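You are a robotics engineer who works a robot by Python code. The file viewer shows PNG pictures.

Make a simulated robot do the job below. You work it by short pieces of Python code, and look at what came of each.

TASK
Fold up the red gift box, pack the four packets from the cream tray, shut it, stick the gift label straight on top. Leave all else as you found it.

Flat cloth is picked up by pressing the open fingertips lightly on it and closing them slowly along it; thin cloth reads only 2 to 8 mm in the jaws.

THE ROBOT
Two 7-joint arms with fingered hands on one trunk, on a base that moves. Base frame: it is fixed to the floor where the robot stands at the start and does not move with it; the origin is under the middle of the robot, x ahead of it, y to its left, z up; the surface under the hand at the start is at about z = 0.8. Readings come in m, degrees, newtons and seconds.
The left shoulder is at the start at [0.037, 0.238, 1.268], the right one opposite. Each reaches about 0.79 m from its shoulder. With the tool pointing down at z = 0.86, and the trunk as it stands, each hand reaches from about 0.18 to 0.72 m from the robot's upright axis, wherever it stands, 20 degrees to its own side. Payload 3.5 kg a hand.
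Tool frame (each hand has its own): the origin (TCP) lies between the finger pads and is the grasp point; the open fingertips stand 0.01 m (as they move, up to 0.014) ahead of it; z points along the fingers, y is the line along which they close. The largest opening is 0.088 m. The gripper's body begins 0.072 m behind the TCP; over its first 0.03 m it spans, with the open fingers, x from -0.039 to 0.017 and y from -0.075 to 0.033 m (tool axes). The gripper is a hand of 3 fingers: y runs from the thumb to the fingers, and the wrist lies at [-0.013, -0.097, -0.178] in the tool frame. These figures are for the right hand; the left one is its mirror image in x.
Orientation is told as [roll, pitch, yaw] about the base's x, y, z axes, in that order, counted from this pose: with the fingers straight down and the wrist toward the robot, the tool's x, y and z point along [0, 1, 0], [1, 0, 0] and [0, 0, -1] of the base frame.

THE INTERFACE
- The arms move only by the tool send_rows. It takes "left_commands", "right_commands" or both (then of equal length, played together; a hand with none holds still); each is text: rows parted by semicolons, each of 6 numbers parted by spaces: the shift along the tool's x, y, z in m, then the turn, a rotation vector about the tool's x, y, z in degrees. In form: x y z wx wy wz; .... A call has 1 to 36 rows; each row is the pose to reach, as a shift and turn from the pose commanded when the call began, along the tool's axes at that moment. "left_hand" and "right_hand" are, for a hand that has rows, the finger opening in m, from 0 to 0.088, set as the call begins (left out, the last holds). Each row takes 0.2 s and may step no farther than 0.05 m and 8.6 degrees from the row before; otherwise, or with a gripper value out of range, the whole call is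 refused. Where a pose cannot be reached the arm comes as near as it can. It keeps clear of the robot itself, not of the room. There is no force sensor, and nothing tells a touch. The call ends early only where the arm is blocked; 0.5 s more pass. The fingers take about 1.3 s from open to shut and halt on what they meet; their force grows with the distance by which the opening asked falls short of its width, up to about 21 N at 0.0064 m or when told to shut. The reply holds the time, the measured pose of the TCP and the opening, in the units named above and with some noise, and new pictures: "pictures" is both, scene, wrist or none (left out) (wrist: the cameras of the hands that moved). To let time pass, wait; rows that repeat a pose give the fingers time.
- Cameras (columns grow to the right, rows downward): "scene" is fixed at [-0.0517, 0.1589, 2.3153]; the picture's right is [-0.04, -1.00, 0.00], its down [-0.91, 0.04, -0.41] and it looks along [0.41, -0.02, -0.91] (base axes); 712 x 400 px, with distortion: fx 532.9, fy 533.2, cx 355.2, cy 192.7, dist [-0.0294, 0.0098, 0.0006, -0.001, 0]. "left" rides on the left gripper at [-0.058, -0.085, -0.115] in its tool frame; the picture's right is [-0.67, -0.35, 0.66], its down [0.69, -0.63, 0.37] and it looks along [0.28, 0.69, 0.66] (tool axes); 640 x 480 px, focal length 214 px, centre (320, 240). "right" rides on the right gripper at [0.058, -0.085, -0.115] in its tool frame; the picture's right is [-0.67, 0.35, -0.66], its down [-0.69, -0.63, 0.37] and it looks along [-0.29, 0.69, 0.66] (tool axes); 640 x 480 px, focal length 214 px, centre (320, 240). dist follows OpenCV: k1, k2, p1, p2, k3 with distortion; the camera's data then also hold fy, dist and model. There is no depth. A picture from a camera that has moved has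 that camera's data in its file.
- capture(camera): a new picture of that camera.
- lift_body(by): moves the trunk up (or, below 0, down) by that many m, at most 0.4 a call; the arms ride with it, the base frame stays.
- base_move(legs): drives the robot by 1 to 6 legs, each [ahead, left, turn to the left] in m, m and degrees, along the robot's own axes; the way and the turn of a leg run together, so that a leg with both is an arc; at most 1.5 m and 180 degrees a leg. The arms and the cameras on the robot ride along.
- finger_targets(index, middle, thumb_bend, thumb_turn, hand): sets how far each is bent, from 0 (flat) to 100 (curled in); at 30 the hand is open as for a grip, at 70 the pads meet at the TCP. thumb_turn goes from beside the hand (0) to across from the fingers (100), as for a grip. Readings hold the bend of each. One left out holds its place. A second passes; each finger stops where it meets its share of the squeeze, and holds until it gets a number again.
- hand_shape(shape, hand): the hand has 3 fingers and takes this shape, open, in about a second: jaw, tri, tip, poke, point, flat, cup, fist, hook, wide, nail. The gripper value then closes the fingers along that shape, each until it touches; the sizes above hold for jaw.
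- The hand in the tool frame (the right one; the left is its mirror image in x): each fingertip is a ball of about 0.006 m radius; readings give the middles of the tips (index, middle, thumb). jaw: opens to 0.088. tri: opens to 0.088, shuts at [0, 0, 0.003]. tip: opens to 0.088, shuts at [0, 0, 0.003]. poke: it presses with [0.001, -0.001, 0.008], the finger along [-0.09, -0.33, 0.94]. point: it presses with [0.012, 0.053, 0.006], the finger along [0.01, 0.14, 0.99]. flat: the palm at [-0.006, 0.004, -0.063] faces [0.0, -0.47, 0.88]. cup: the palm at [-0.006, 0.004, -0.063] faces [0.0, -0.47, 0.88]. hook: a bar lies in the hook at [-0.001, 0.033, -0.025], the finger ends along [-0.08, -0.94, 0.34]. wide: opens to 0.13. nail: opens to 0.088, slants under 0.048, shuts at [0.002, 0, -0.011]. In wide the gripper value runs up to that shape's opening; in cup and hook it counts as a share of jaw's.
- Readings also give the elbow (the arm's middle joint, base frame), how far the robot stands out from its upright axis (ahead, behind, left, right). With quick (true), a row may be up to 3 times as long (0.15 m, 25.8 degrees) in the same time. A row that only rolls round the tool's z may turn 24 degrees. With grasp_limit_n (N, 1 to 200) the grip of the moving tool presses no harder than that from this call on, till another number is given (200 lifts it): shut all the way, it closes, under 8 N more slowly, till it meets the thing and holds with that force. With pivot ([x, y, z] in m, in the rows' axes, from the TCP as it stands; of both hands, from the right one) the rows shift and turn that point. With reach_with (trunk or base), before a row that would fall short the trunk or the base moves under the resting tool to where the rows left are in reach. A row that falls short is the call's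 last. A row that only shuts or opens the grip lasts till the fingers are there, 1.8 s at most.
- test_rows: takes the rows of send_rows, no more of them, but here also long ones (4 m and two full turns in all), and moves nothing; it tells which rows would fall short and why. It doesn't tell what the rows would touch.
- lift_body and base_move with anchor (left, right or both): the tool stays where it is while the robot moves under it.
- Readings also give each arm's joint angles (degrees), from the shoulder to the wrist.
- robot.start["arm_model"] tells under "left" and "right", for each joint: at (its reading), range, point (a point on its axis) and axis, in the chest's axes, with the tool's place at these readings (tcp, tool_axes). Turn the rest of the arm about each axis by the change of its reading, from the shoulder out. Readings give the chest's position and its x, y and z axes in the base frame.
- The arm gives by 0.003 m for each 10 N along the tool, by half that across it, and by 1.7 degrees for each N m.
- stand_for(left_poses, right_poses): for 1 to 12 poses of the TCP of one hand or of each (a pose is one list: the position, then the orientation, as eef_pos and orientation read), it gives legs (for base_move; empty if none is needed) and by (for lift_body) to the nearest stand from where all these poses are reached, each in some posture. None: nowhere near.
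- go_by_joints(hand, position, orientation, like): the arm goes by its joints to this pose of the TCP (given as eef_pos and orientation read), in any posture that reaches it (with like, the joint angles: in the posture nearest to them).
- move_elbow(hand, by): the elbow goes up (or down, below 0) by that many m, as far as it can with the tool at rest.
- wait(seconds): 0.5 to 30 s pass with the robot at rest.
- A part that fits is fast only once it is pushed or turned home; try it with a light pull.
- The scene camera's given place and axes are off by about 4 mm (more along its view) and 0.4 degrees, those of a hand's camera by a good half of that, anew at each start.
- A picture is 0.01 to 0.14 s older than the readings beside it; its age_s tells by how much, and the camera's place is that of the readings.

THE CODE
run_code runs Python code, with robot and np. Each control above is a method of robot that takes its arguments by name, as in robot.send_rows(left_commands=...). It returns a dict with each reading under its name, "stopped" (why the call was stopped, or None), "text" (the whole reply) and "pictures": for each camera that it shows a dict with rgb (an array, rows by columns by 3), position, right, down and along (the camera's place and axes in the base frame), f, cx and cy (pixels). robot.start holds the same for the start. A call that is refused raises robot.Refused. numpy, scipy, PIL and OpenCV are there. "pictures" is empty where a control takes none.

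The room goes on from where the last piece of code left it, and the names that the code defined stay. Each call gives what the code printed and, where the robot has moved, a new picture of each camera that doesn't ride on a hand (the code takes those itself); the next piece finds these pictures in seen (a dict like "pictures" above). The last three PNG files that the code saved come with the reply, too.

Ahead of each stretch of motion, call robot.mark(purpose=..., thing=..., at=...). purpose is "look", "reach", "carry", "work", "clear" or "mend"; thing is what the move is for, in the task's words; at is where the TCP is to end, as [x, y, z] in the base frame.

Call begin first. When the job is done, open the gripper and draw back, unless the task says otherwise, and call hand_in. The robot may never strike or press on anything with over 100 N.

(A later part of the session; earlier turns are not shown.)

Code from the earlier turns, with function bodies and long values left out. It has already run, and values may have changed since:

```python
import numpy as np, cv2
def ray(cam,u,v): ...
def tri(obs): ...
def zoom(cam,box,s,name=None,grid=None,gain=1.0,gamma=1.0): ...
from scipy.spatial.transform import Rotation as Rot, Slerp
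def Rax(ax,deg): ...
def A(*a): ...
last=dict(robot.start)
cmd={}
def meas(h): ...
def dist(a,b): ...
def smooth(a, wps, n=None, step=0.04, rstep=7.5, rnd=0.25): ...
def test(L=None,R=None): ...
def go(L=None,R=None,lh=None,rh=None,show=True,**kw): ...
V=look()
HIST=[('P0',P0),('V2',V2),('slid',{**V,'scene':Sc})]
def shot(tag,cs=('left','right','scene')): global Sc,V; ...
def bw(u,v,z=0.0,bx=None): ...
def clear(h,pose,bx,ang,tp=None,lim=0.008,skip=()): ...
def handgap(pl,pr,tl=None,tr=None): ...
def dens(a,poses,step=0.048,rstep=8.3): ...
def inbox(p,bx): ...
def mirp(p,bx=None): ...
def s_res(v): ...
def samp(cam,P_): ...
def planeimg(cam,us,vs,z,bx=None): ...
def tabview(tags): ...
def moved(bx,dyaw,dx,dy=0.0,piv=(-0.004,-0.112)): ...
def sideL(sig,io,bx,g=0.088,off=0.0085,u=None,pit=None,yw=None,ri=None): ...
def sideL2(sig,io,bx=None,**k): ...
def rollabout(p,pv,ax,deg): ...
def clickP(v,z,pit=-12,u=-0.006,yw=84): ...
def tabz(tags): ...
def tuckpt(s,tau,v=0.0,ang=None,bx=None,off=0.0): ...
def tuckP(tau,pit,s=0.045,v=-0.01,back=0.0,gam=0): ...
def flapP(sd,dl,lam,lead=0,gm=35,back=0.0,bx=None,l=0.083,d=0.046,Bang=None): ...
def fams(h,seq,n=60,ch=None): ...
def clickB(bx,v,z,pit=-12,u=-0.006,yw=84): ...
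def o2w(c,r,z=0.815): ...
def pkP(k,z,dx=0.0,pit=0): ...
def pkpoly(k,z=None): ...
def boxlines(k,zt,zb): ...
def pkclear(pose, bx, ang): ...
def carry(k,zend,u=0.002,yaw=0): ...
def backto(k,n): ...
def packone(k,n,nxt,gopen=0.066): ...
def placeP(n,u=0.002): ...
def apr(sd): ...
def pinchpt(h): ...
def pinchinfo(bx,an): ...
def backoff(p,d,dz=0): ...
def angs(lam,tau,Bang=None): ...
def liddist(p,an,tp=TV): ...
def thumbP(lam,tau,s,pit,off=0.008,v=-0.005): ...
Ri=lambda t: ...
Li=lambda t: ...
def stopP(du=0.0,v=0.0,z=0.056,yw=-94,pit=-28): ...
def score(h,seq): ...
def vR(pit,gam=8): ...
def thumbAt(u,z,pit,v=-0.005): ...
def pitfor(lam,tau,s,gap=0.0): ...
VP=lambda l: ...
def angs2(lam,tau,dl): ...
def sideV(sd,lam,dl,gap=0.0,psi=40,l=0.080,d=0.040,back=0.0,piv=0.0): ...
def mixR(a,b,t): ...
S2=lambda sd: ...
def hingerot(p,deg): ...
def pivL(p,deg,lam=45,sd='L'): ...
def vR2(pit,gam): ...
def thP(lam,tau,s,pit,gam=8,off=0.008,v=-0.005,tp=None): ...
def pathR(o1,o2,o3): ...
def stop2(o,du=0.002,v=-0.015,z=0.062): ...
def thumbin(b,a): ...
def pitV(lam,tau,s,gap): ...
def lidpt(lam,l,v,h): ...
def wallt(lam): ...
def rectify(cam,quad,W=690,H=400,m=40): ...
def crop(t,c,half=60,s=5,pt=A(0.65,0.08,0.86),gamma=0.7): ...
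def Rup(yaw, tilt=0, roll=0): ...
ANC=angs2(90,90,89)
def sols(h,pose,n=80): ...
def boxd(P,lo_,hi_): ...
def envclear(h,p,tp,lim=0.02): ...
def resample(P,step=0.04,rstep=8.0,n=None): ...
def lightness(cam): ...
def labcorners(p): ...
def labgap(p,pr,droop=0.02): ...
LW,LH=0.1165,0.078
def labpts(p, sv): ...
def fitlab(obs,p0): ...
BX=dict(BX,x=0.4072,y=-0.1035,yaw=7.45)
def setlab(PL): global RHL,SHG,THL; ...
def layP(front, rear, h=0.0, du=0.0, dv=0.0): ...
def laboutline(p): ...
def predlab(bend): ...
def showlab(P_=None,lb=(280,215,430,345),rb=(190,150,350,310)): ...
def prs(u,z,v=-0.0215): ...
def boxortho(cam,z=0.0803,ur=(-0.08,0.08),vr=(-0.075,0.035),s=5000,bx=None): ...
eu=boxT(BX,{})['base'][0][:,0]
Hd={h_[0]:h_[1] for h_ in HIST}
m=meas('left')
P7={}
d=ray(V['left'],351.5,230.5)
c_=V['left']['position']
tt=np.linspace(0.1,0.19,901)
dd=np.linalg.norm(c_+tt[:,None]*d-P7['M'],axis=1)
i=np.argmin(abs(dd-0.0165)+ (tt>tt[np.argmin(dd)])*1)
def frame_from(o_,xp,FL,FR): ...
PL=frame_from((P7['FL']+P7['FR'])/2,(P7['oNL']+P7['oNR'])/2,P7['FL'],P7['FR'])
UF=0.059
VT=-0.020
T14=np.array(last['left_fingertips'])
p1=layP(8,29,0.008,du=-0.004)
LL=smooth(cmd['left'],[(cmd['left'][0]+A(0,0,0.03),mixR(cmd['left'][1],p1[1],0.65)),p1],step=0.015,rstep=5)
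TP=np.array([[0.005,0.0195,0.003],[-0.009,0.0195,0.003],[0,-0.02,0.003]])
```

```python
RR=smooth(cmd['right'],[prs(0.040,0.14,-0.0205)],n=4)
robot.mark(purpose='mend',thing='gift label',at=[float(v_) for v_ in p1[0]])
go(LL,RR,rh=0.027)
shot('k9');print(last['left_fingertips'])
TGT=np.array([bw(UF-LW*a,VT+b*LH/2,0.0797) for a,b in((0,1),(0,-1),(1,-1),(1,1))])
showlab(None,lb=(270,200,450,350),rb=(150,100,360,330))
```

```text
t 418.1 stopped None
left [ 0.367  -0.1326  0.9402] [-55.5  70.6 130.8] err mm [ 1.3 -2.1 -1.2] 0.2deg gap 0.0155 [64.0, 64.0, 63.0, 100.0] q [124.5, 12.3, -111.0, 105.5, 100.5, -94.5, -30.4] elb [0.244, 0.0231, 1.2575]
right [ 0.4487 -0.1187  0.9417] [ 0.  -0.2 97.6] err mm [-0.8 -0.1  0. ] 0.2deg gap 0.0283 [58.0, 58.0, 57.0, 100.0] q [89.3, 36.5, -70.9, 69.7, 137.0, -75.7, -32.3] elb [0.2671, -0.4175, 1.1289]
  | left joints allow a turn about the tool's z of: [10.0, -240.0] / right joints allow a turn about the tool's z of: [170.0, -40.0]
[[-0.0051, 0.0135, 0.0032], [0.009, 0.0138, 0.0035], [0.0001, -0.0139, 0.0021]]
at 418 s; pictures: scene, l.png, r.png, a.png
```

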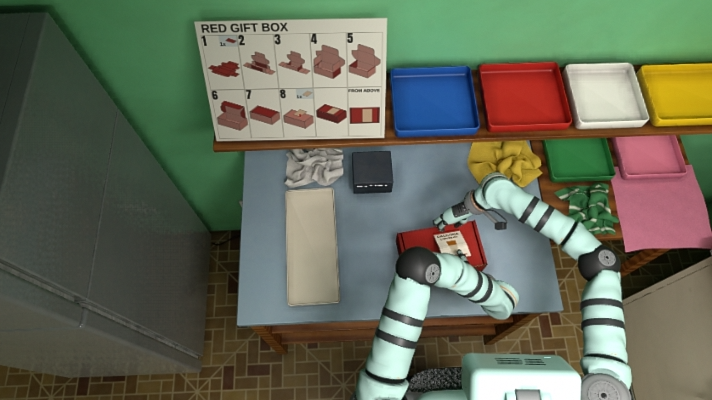

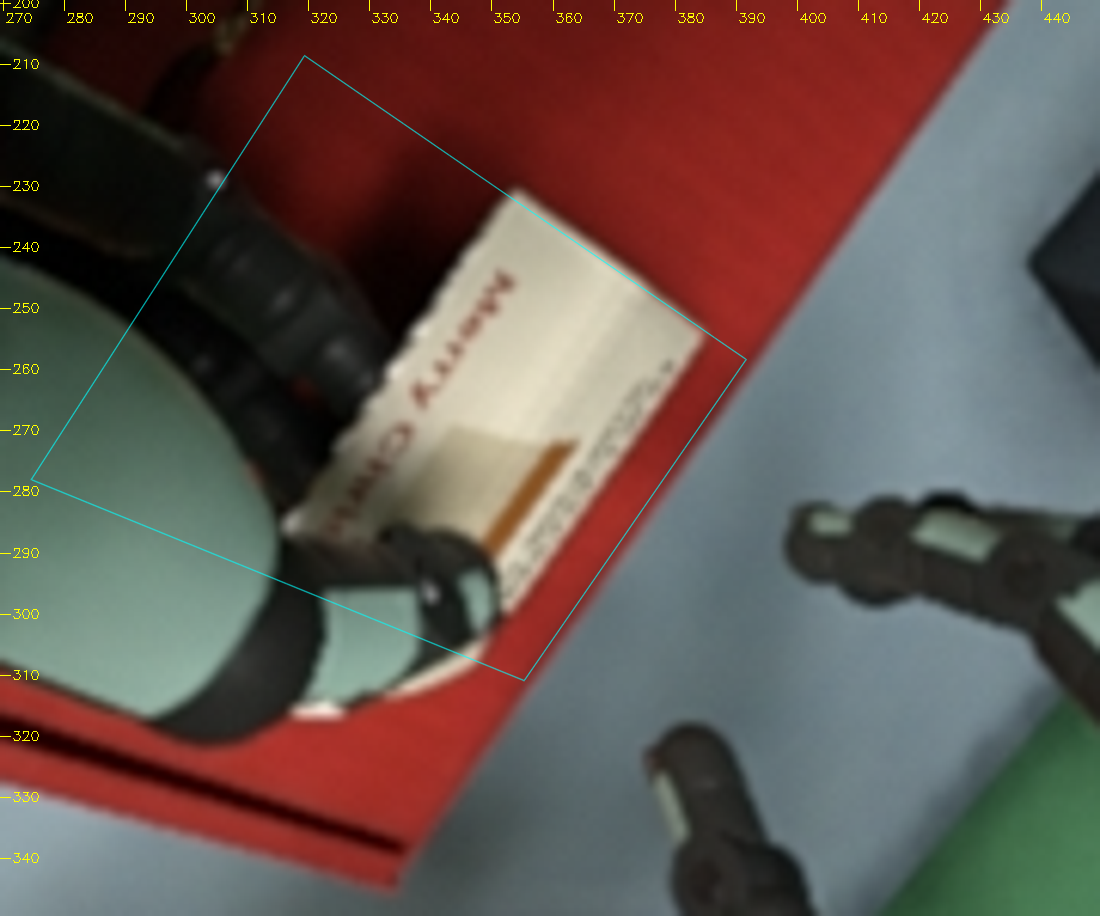

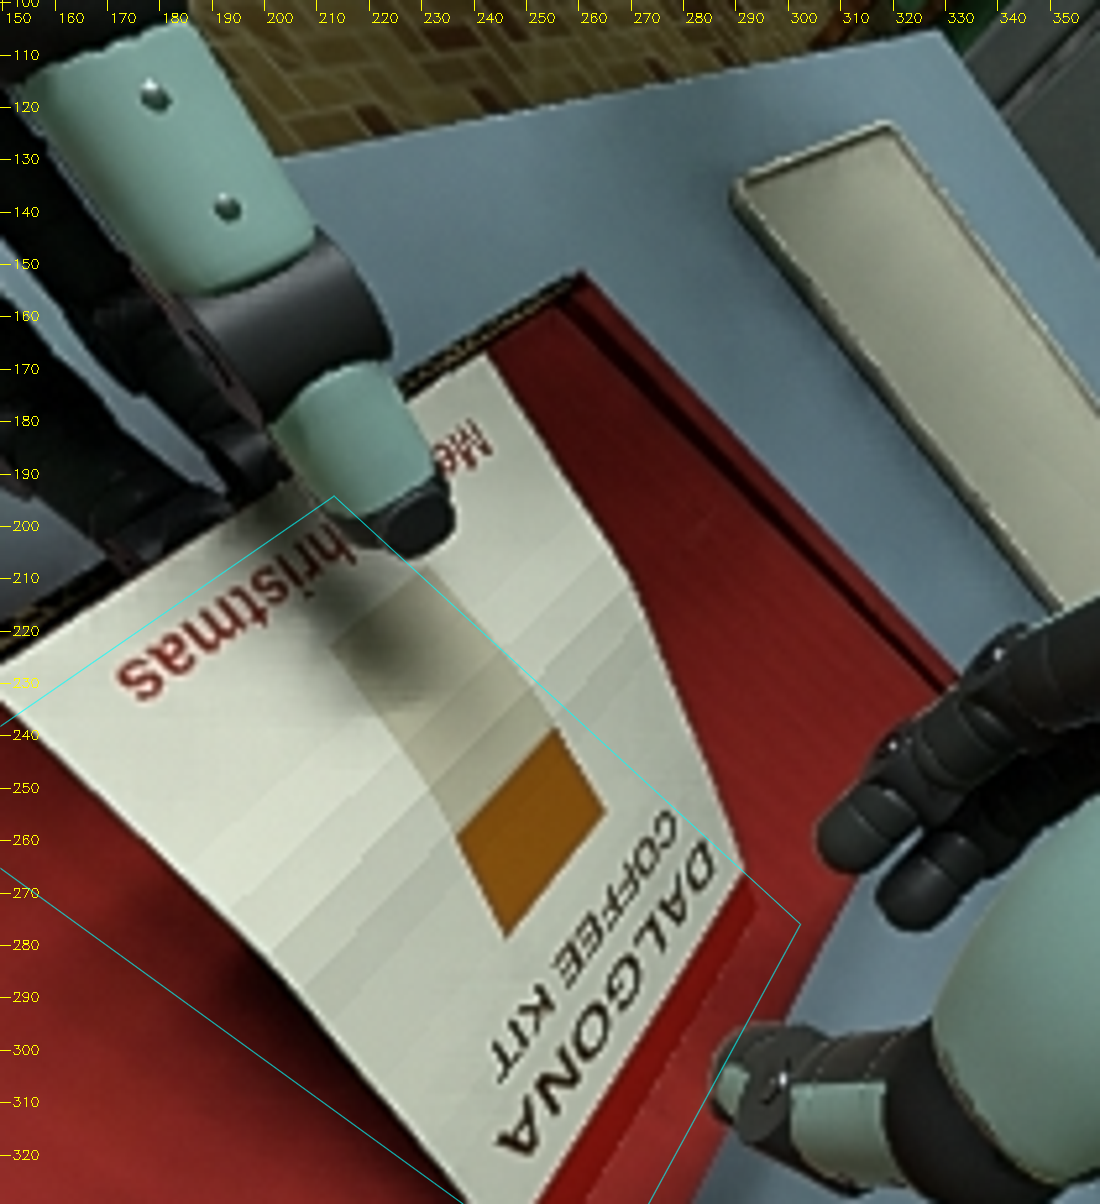

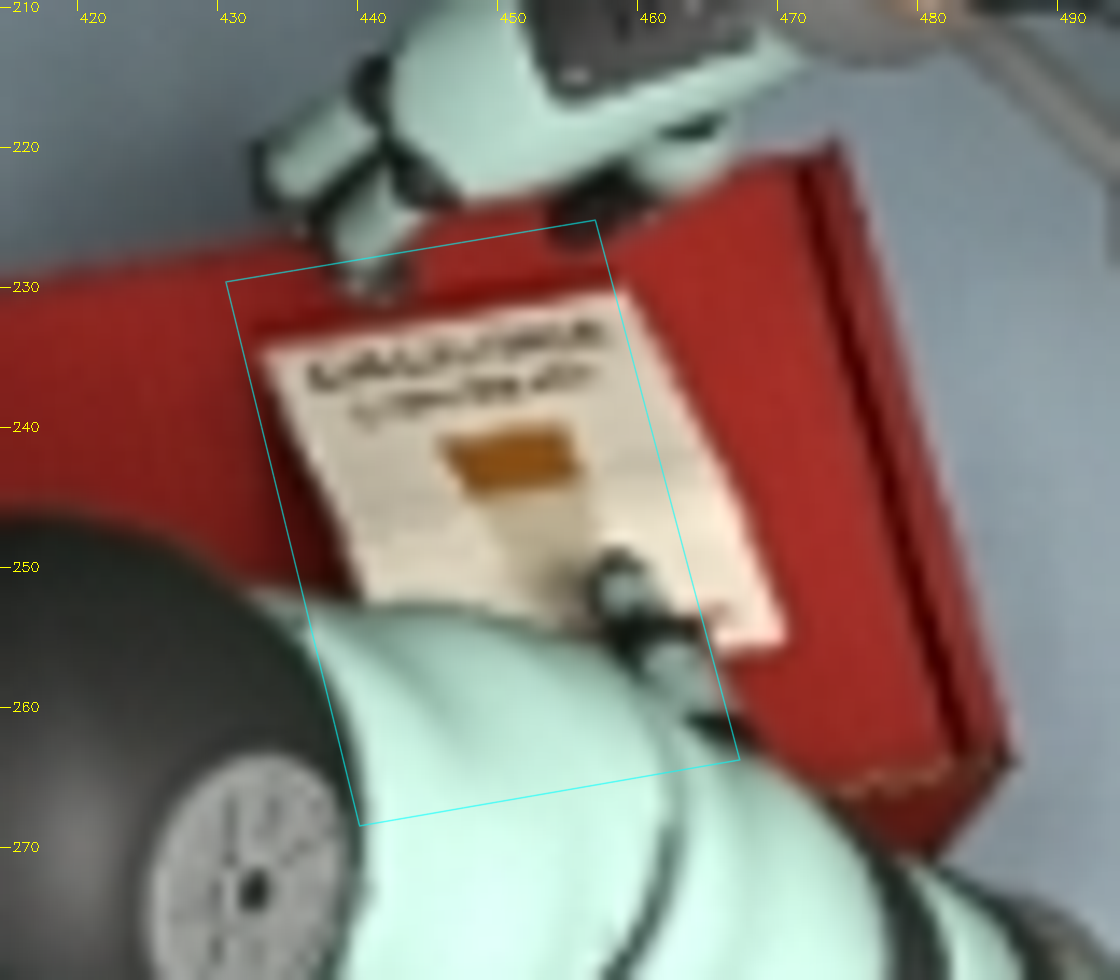

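```python
obs=[('left','FL',(354,229.7)),('left','sL',(384.7,254.5)),('left','oNL',(359.7,271.7)),('left','oFL',(364.5,271.3)),
('right','FL',(242.5,166.5)),('right','sL',(292,266)),('right','oNR',(236.5,259)),('right','oNL',(255.7,238.3)),('right','oFL',(265.5,254.5)),('right','oFR',(246,279)),
('scene','FR',(470.7,255.2)),('scene','sL',(432.7,234.4)),('scene','sR',(459,230.1))]
PP=predlab(21);print(PP.round(4));PL=fitlab(obs,PP)
showlab(PL,lb=(270,200,450,350),rb=(130,140,340,360))
```

```text
[ 0.3601 -0.1321  0.9325  7.6092  7.9282 -0.0443 21.      0.039 ]
label [ 0.3601 -0.1309  0.9339  7.2583 19.9986  0.0115 12.6258  0.039 ] res [-0.2  0.3 -0.1  0.2 -1.5  0.1 -0.9  0.4  0.4  0.1  0.4 -0.4  1.3 -0.2
 -0.1  0.7 -0.6  0.4  1.2 -1.6  0.   0.8 -0.3  0.3  0.2  0.1  0. ]
{'FL': [-0.0501, 0.018, 0.1322], 'FR': [-0.0504, -0.06, 0.1322], 'BL': [0.0518, 0.0176, 0.0771], 'BR': [0.0515, -0.0604, 0.077]}
at 418 s; pictures: l.png, r.png, a.png
```

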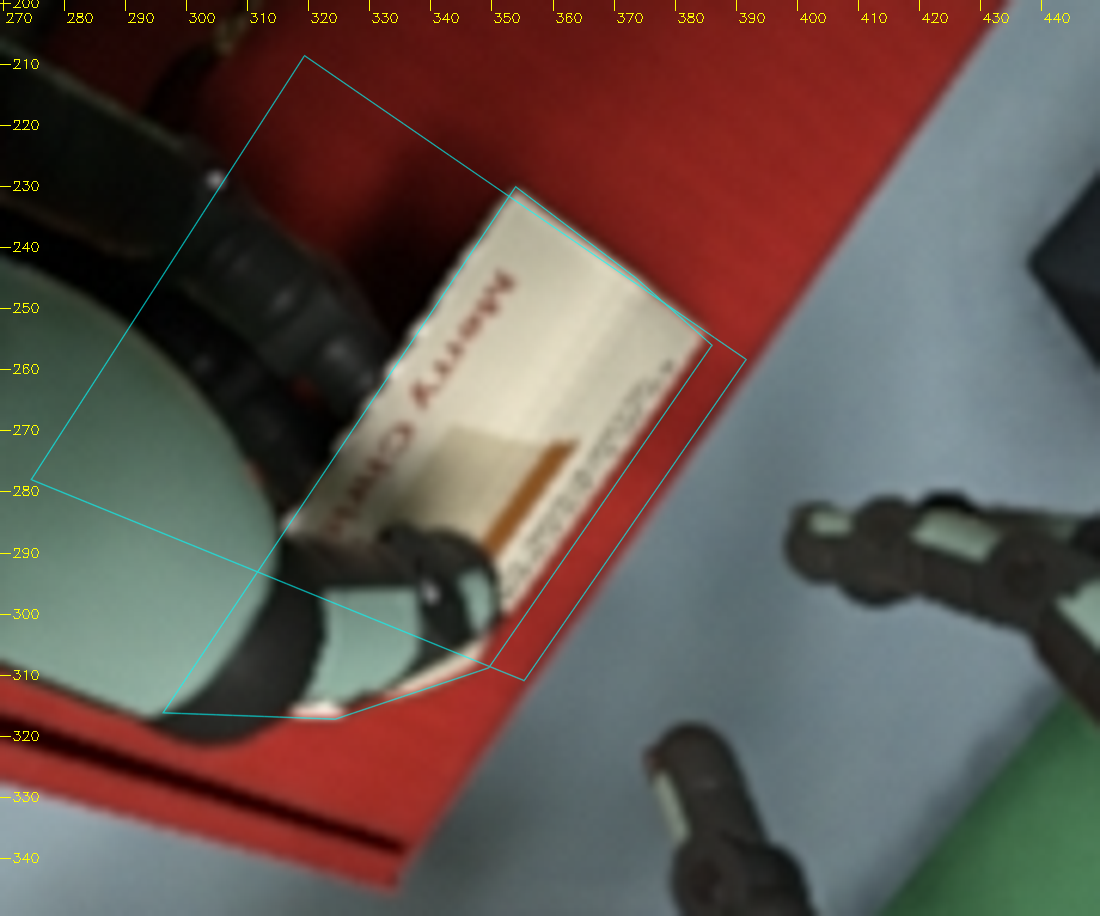

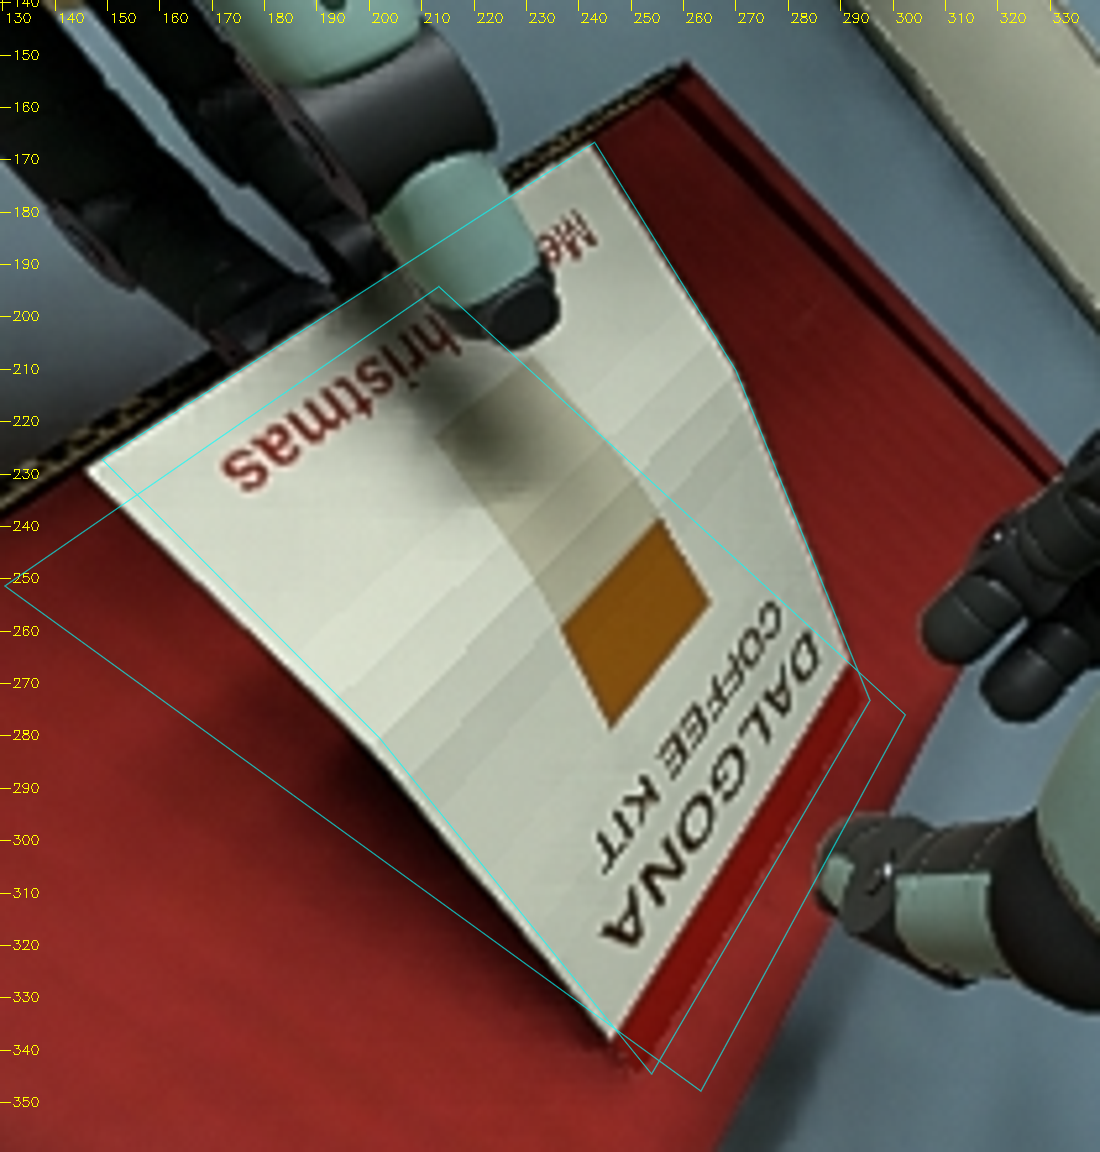

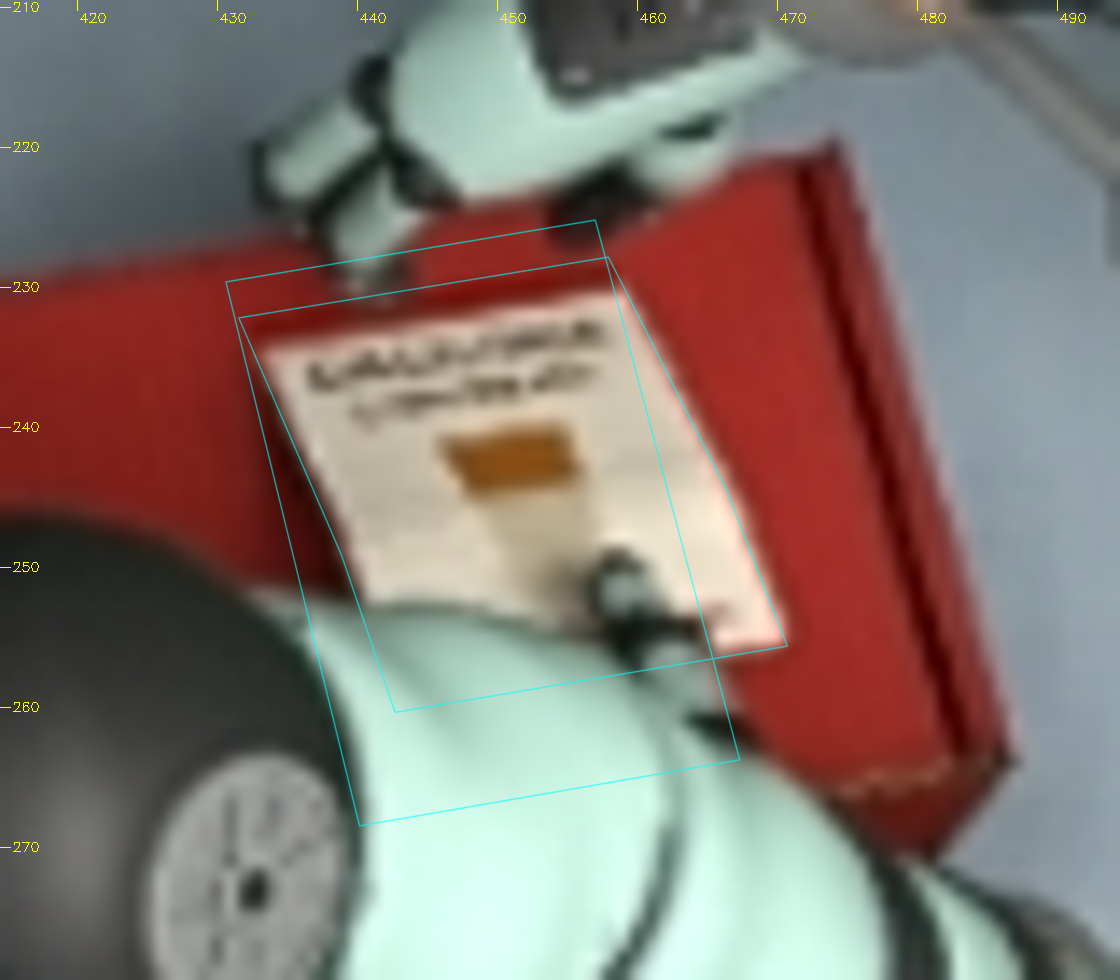

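```python
def edgeP(u,z,pitch,v=VT):
    Rl_=Rax('z',BX['yaw'])@Rax('y',pitch);Rh=Rl_@RHL.T;return (bw(u,v,z)-Rh@THL,Rh)
print(inbox(cmd['left'][0]+cmd['left'][1]@THL,BX))
Ls=[edgeP(-0.0485,0.129,12,-0.0195),edgeP(-0.049,0.120,19,-0.0192),edgeP(-0.051,0.111,26,-0.019),edgeP(-0.0525,0.104,32,-0.019),edgeP(-0.053,0.1008,35,-0.019)]
print([np.round(dist(a,b),3) for a,b in zip([cmd['left']]+Ls,Ls)],[clear('left',p,BX,ANC,T14,lim=0.006) for p in Ls],min(handgap(p,cmd['right'],T14,TP) for p in Ls))
assert max(dist(a,b)[1] for a,b in zip([cmd['left']]+Ls,Ls))<8.5
go(Ls,None)
shot('k10')
showlab(None,lb=(270,200,470,370),rb=(110,150,340,370))
```

```text
[-0.0514 -0.02    0.132 ]
[array([0.005, 4.   ]), array([0.01, 7.  ]), array([0.01, 7.  ]), array([0.008, 6.   ]), array([0.004, 3.   ])] ['', '', '', '', 'middle3/lid:5'] (np.float64(0.05128459905996126), 'wrist', 'cam')
t 420.1 stopped None
left [ 0.3657 -0.1297  0.9058] [-19.7  49.4 162. ] err mm [-1.  -0.3 -0.5] 0.4deg gap 0.0137 [63.0, 64.0, 63.0, 100.0] q [113.8, 20.9, -101.6, 96.8, 114.5, -88.4, -59.8] elb [0.265, 0.0759, 1.2183]
right [ 0.4488 -0.1187  0.9415] [ 0.  -0.2 97.6] err mm [-0.7 -0.1 -0.2] 0.2deg gap 0.0283 [58.0, 58.0, 57.0, 100.0] q [89.3, 36.5, -70.9, 69.8, 137.0, -75.6, -32.3] elb [0.2671, -0.4175, 1.1289]
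  | left joints allow a turn about the tool's z of: [60.0, -220.0]
at 420 s; pictures: scene, l.png, r.png, a.png
```

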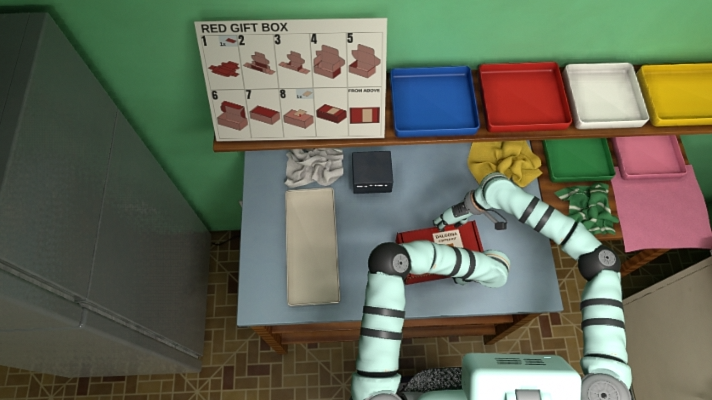

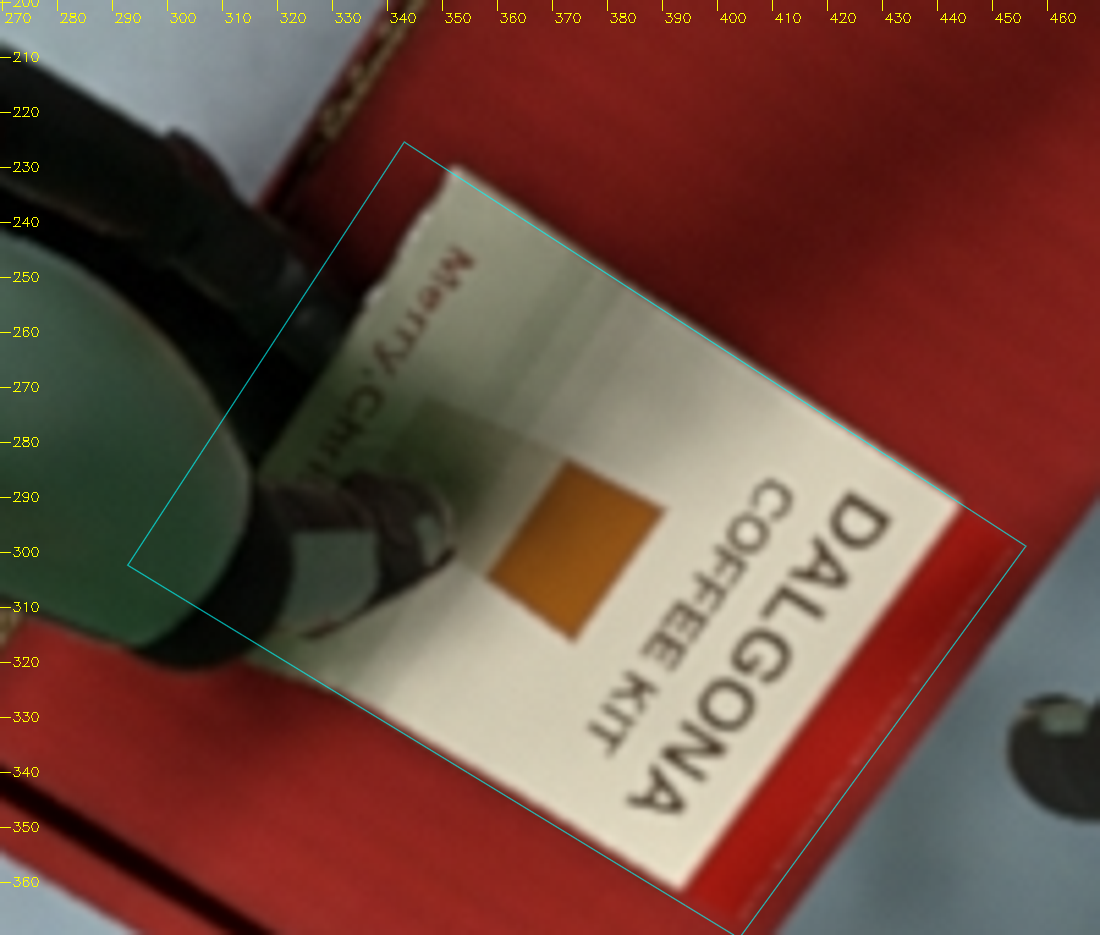

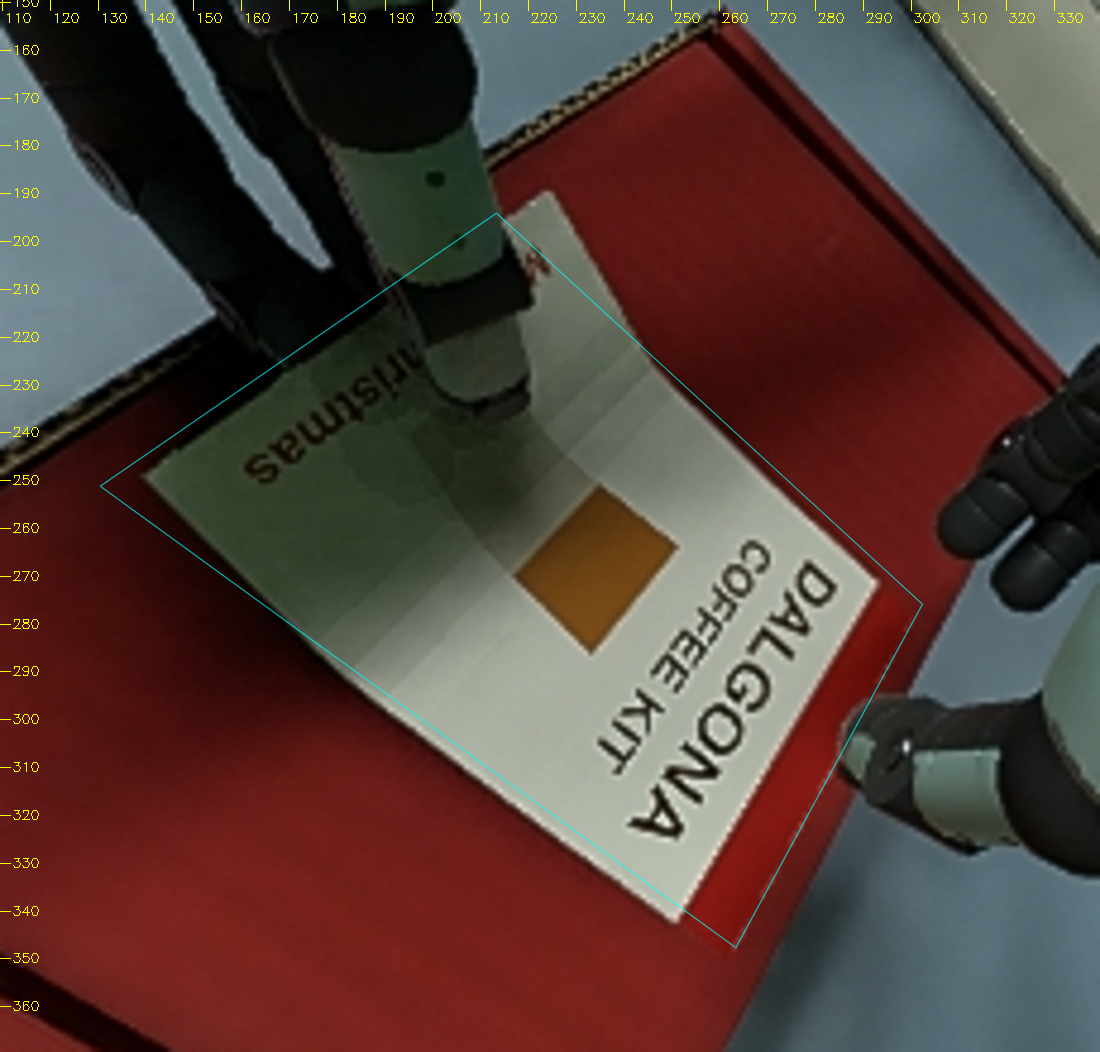

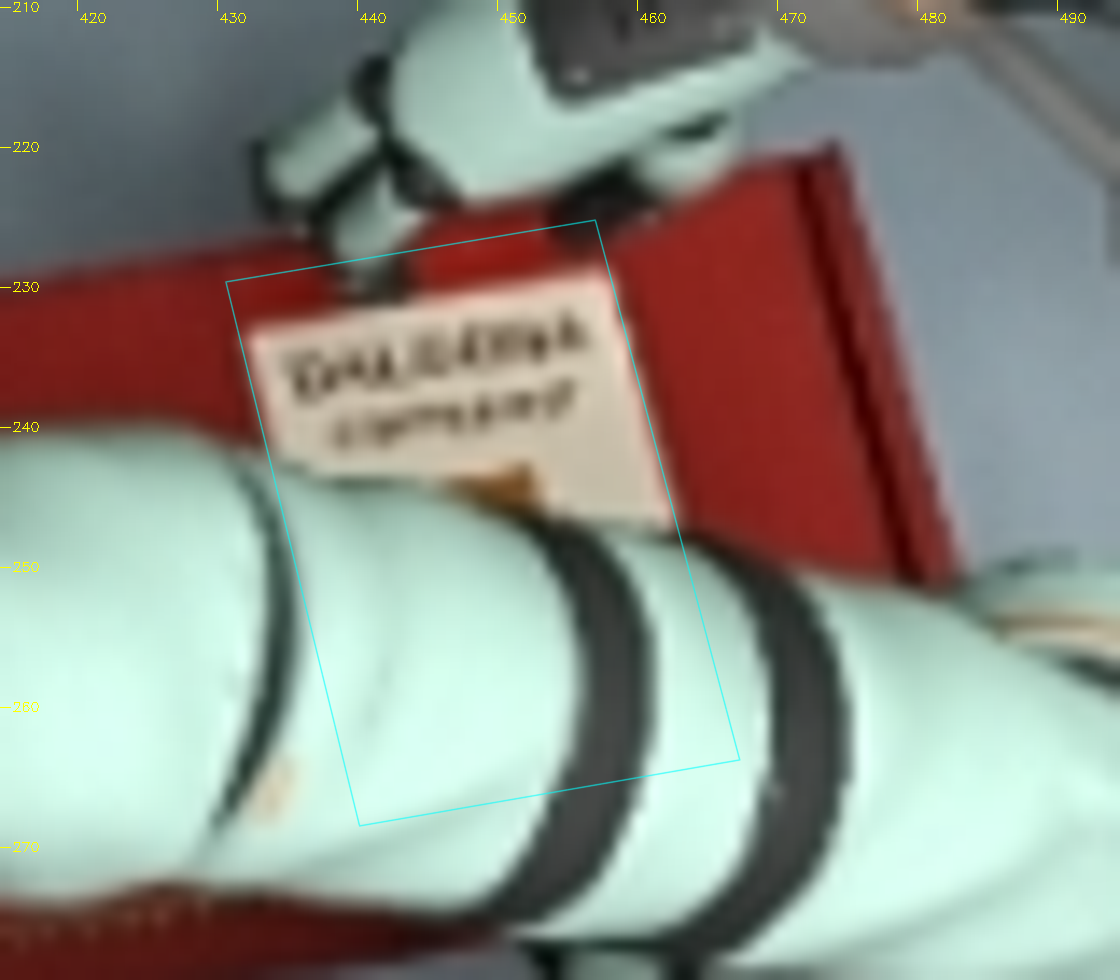

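```python
vp=-0.0208
RR=[prs(0.039,0.122,vp),prs(0.038,0.100,vp),prs(0.038,0.089,vp),prs(0.038,0.083,vp),prs(0.038,0.083,vp),prs(0.038,0.083,vp),prs(0.038,0.096,vp),prs(0.030,0.103,vp),prs(0.004,0.102,vp),prs(0.002,0.092,vp),prs(0.002,0.085,vp),prs(0.002,0.0815,vp),prs(0.002,0.0815,vp)]
print([ (round(handgap(cmd['left'],p,T14,TP)[0],3)) for p in RR],score('right',RR))
robot.mark(purpose='work',thing='gift label',at=[float(v_) for v_ in RR[-1][0]])
go(None,RR)
print(last['right_fingertips'],inbox(meas('right')[0],BX))
shot('k11');showlab(None,lb=(270,200,470,370),rb=(110,150,400,420))
```

```text
[np.float64(0.052), np.float64(0.051), np.float64(0.053), np.float64(0.054), np.float64(0.054), np.float64(0.054), np.float64(0.052), np.float64(0.044), np.float64(0.024), np.float64(0.025), np.float64(0.025), np.float64(0.023), np.float64(0.023)] (np.float64(0.026254516328831818), np.float64(28.29299944781829), np.float64(9.237154558076057), array([ 83,  39, -73,  80, 128, -66, -32]))
t 423.3 stopped None
left [ 0.3661 -0.1289  0.9064] [-19.7  49.4 162. ] err mm [-0.6  0.5  0.1] 0.4deg gap 0.0146 [63.0, 64.0, 63.0, 100.0] q [113.7, 21.0, -101.6, 96.7, 114.5, -88.4, -60.0] elb [0.2653, 0.0777, 1.219]
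right [ 0.4116 -0.1224  0.889 ] [-0.2 -0.4 97.5] err mm [-0.3  1.5  5.8] 0.4deg gap 0.0284 [58.0, 59.0, 55.0, 100.0] q [83.2, 39.8, -73.3, 80.8, 128.9, -66.0, -31.7] elb [0.2618, -0.4425, 1.1038]
  | right joints allow a turn about the tool's z of: [40.0, -70.0]
[[0.005, 0.02, 0.0029], [-0.0091, 0.0187, 0.0033], [0.0001, -0.0212, 0.0018]] [ 0.0019 -0.0193  0.0873]
at 423 s; pictures: scene, l.png, r.png, a.png
```

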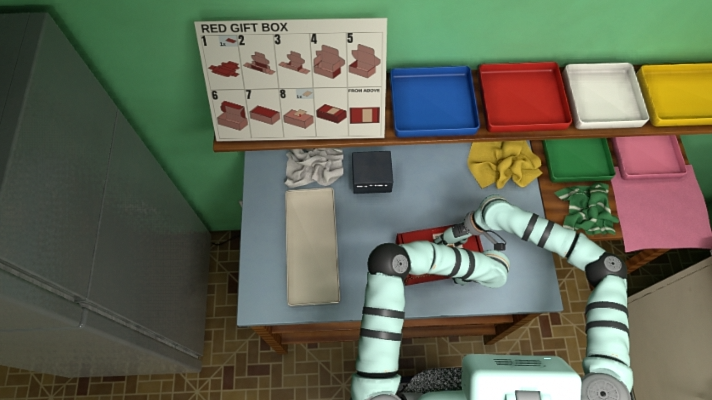

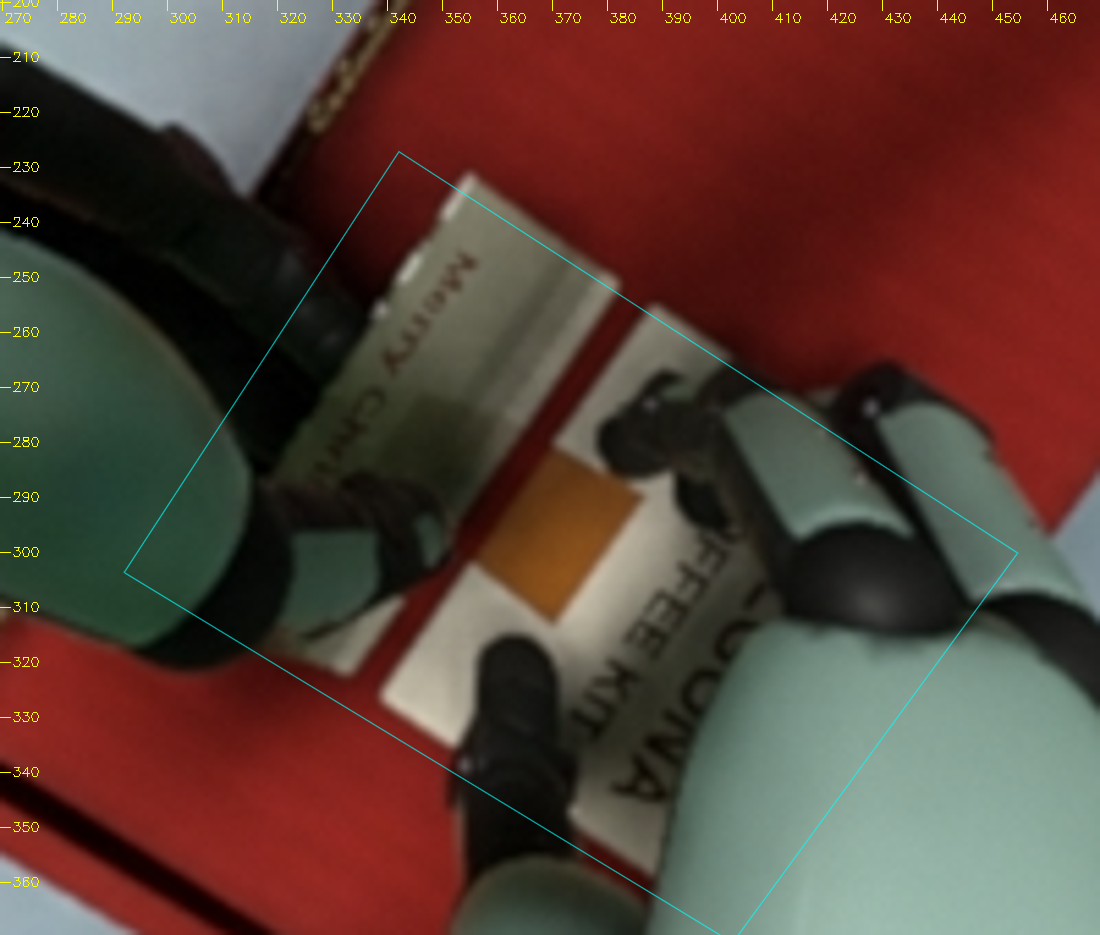

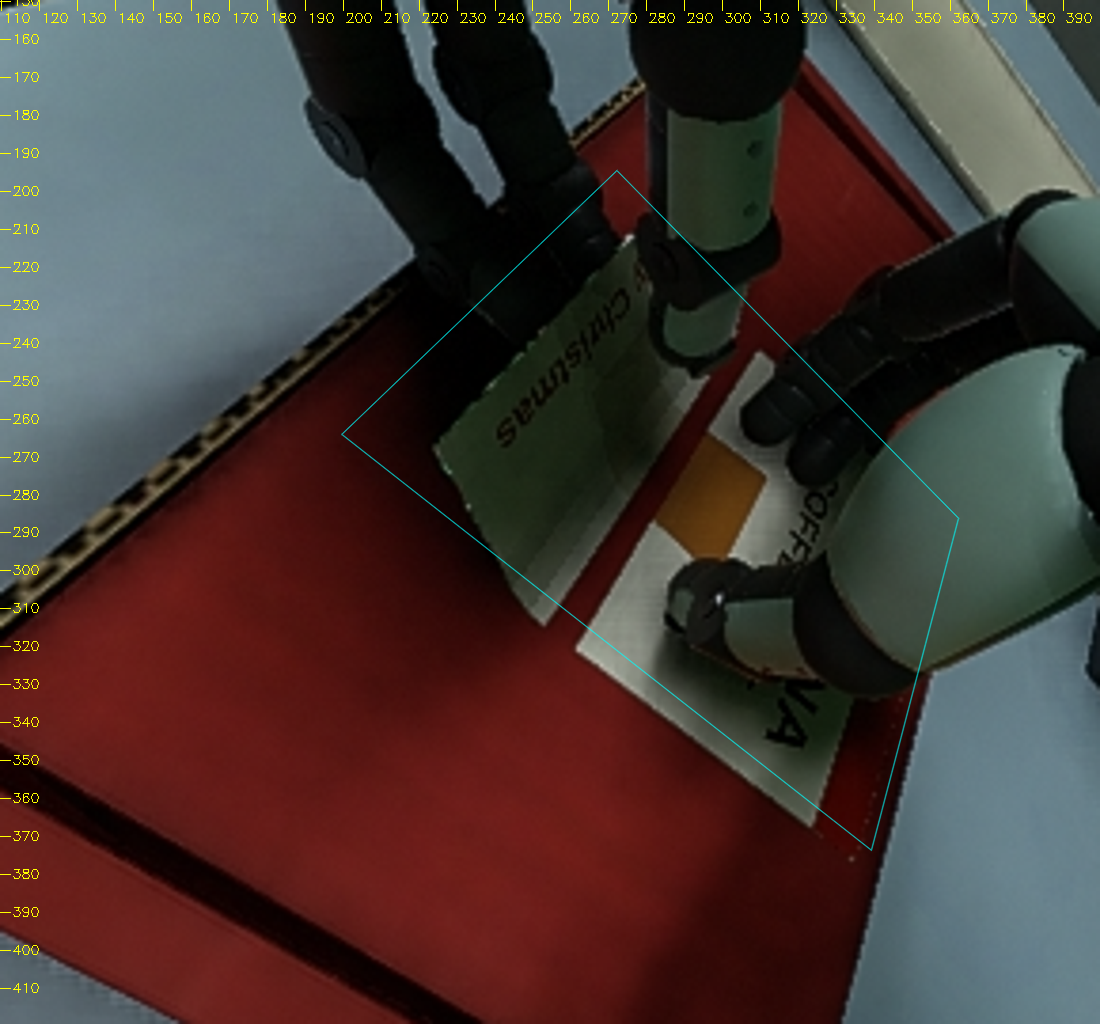

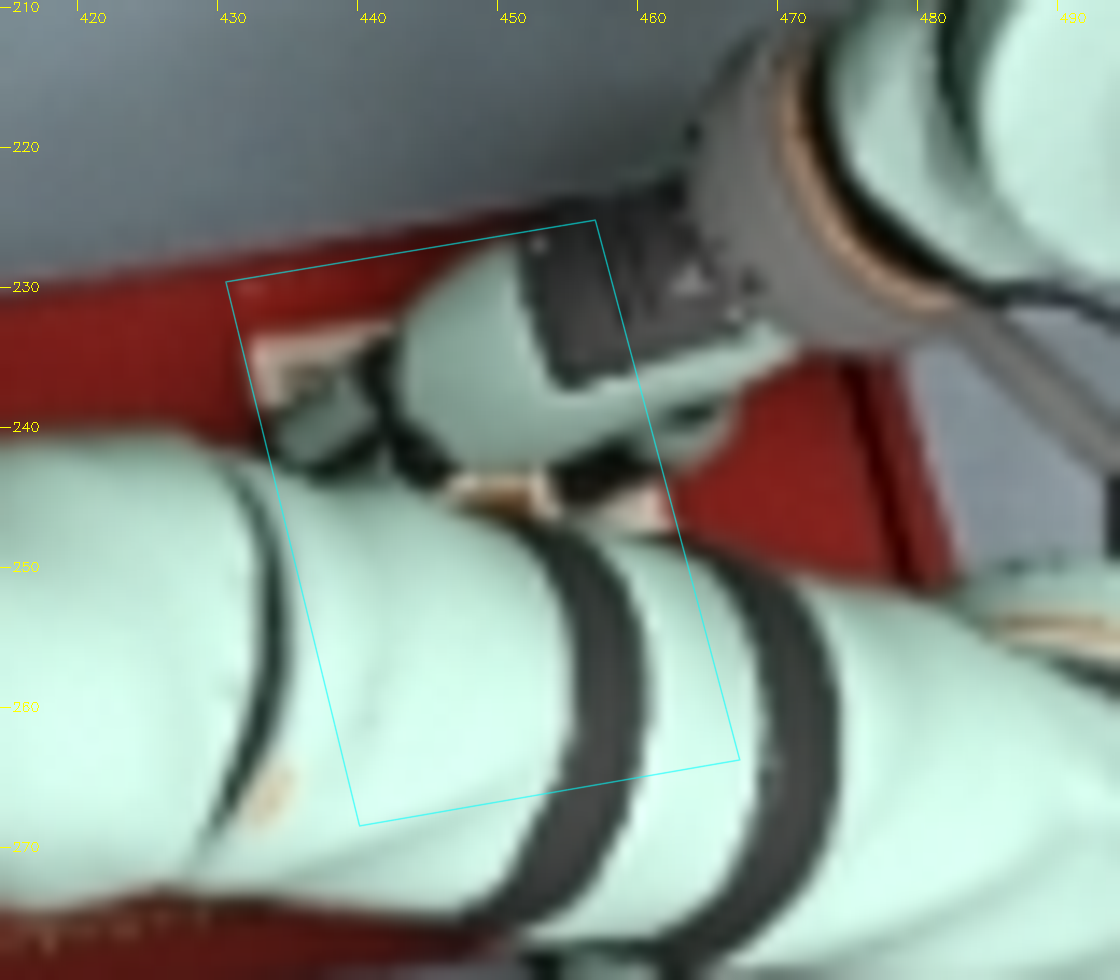

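```python
c0=cmd['left']
Ls=[(c0[0]-eu*d+A(0,0,dz),c0[1]) for d,dz in((0.003,-0.0015),(0.006,-0.0025),(0.009,-0.003))]
print([clear('left',p,BX,ANC,T14,lim=0.006) for p in Ls])
robot.mark(purpose='clear',thing='gift label',at=[float(v_) for v_ in (c0[0]-eu*0.035)])
go(Ls,None)
print(last['left_fingertips'],last['right_fingertips'])
shot('k12');showlab(None,lb=(270,200,470,370),rb=(110,150,400,420))
```

```text
['middle3/lid:3 middle2/F:5 middle3/F:5 middle3/tuck:5 index2/F:6 index3/lid:6', 'middle3/lid:2 middle3/F:4 middle3/tuck:4 index2/F:5 index3/lid:5 middle2/F:5 index3/F:6 index3/tuck:6', 'middle3/lid:2 middle3/F:3 middle3/tuck:3 index3/lid:4 index3/F:5 index3/tuck:5 index2/F:6']
t 424.4 stopped None
left [ 0.3568 -0.1305  0.9042] [-19.8  49.4 162. ] err mm [-1.   0.1  0.9] 0.3deg gap 0.0137 [64.0, 64.0, 63.0, 100.0] q [114.0, 20.5, -101.9, 98.2, 114.2, -88.1, -58.2] elb [0.2672, 0.0755, 1.223]
right [ 0.4114 -0.1226  0.8886] [-0.2 -0.3 97.6] err mm [-0.5  1.3  5.4] 0.4deg gap 0.0236 [66.0, 62.0, 60.0, 100.0] q [83.1, 39.7, -73.4, 80.8, 128.8, -66.0, -31.7] elb [0.2584, -0.4423, 1.1005]
  | left joints allow a turn about the tool's z of: [60.0, -220.0]
[[-0.0053, 0.0122, 0.0031], [0.009, 0.0138, 0.0035], [0.0001, -0.0139, 0.0021]] [[0.0047, 0.012, 0.0012], [-0.0077, 0.0164, 0.0017], [0.0009, -0.0131, 0.0016]]
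at 424 s; pictures: scene, l.png, r.png, a.png
```

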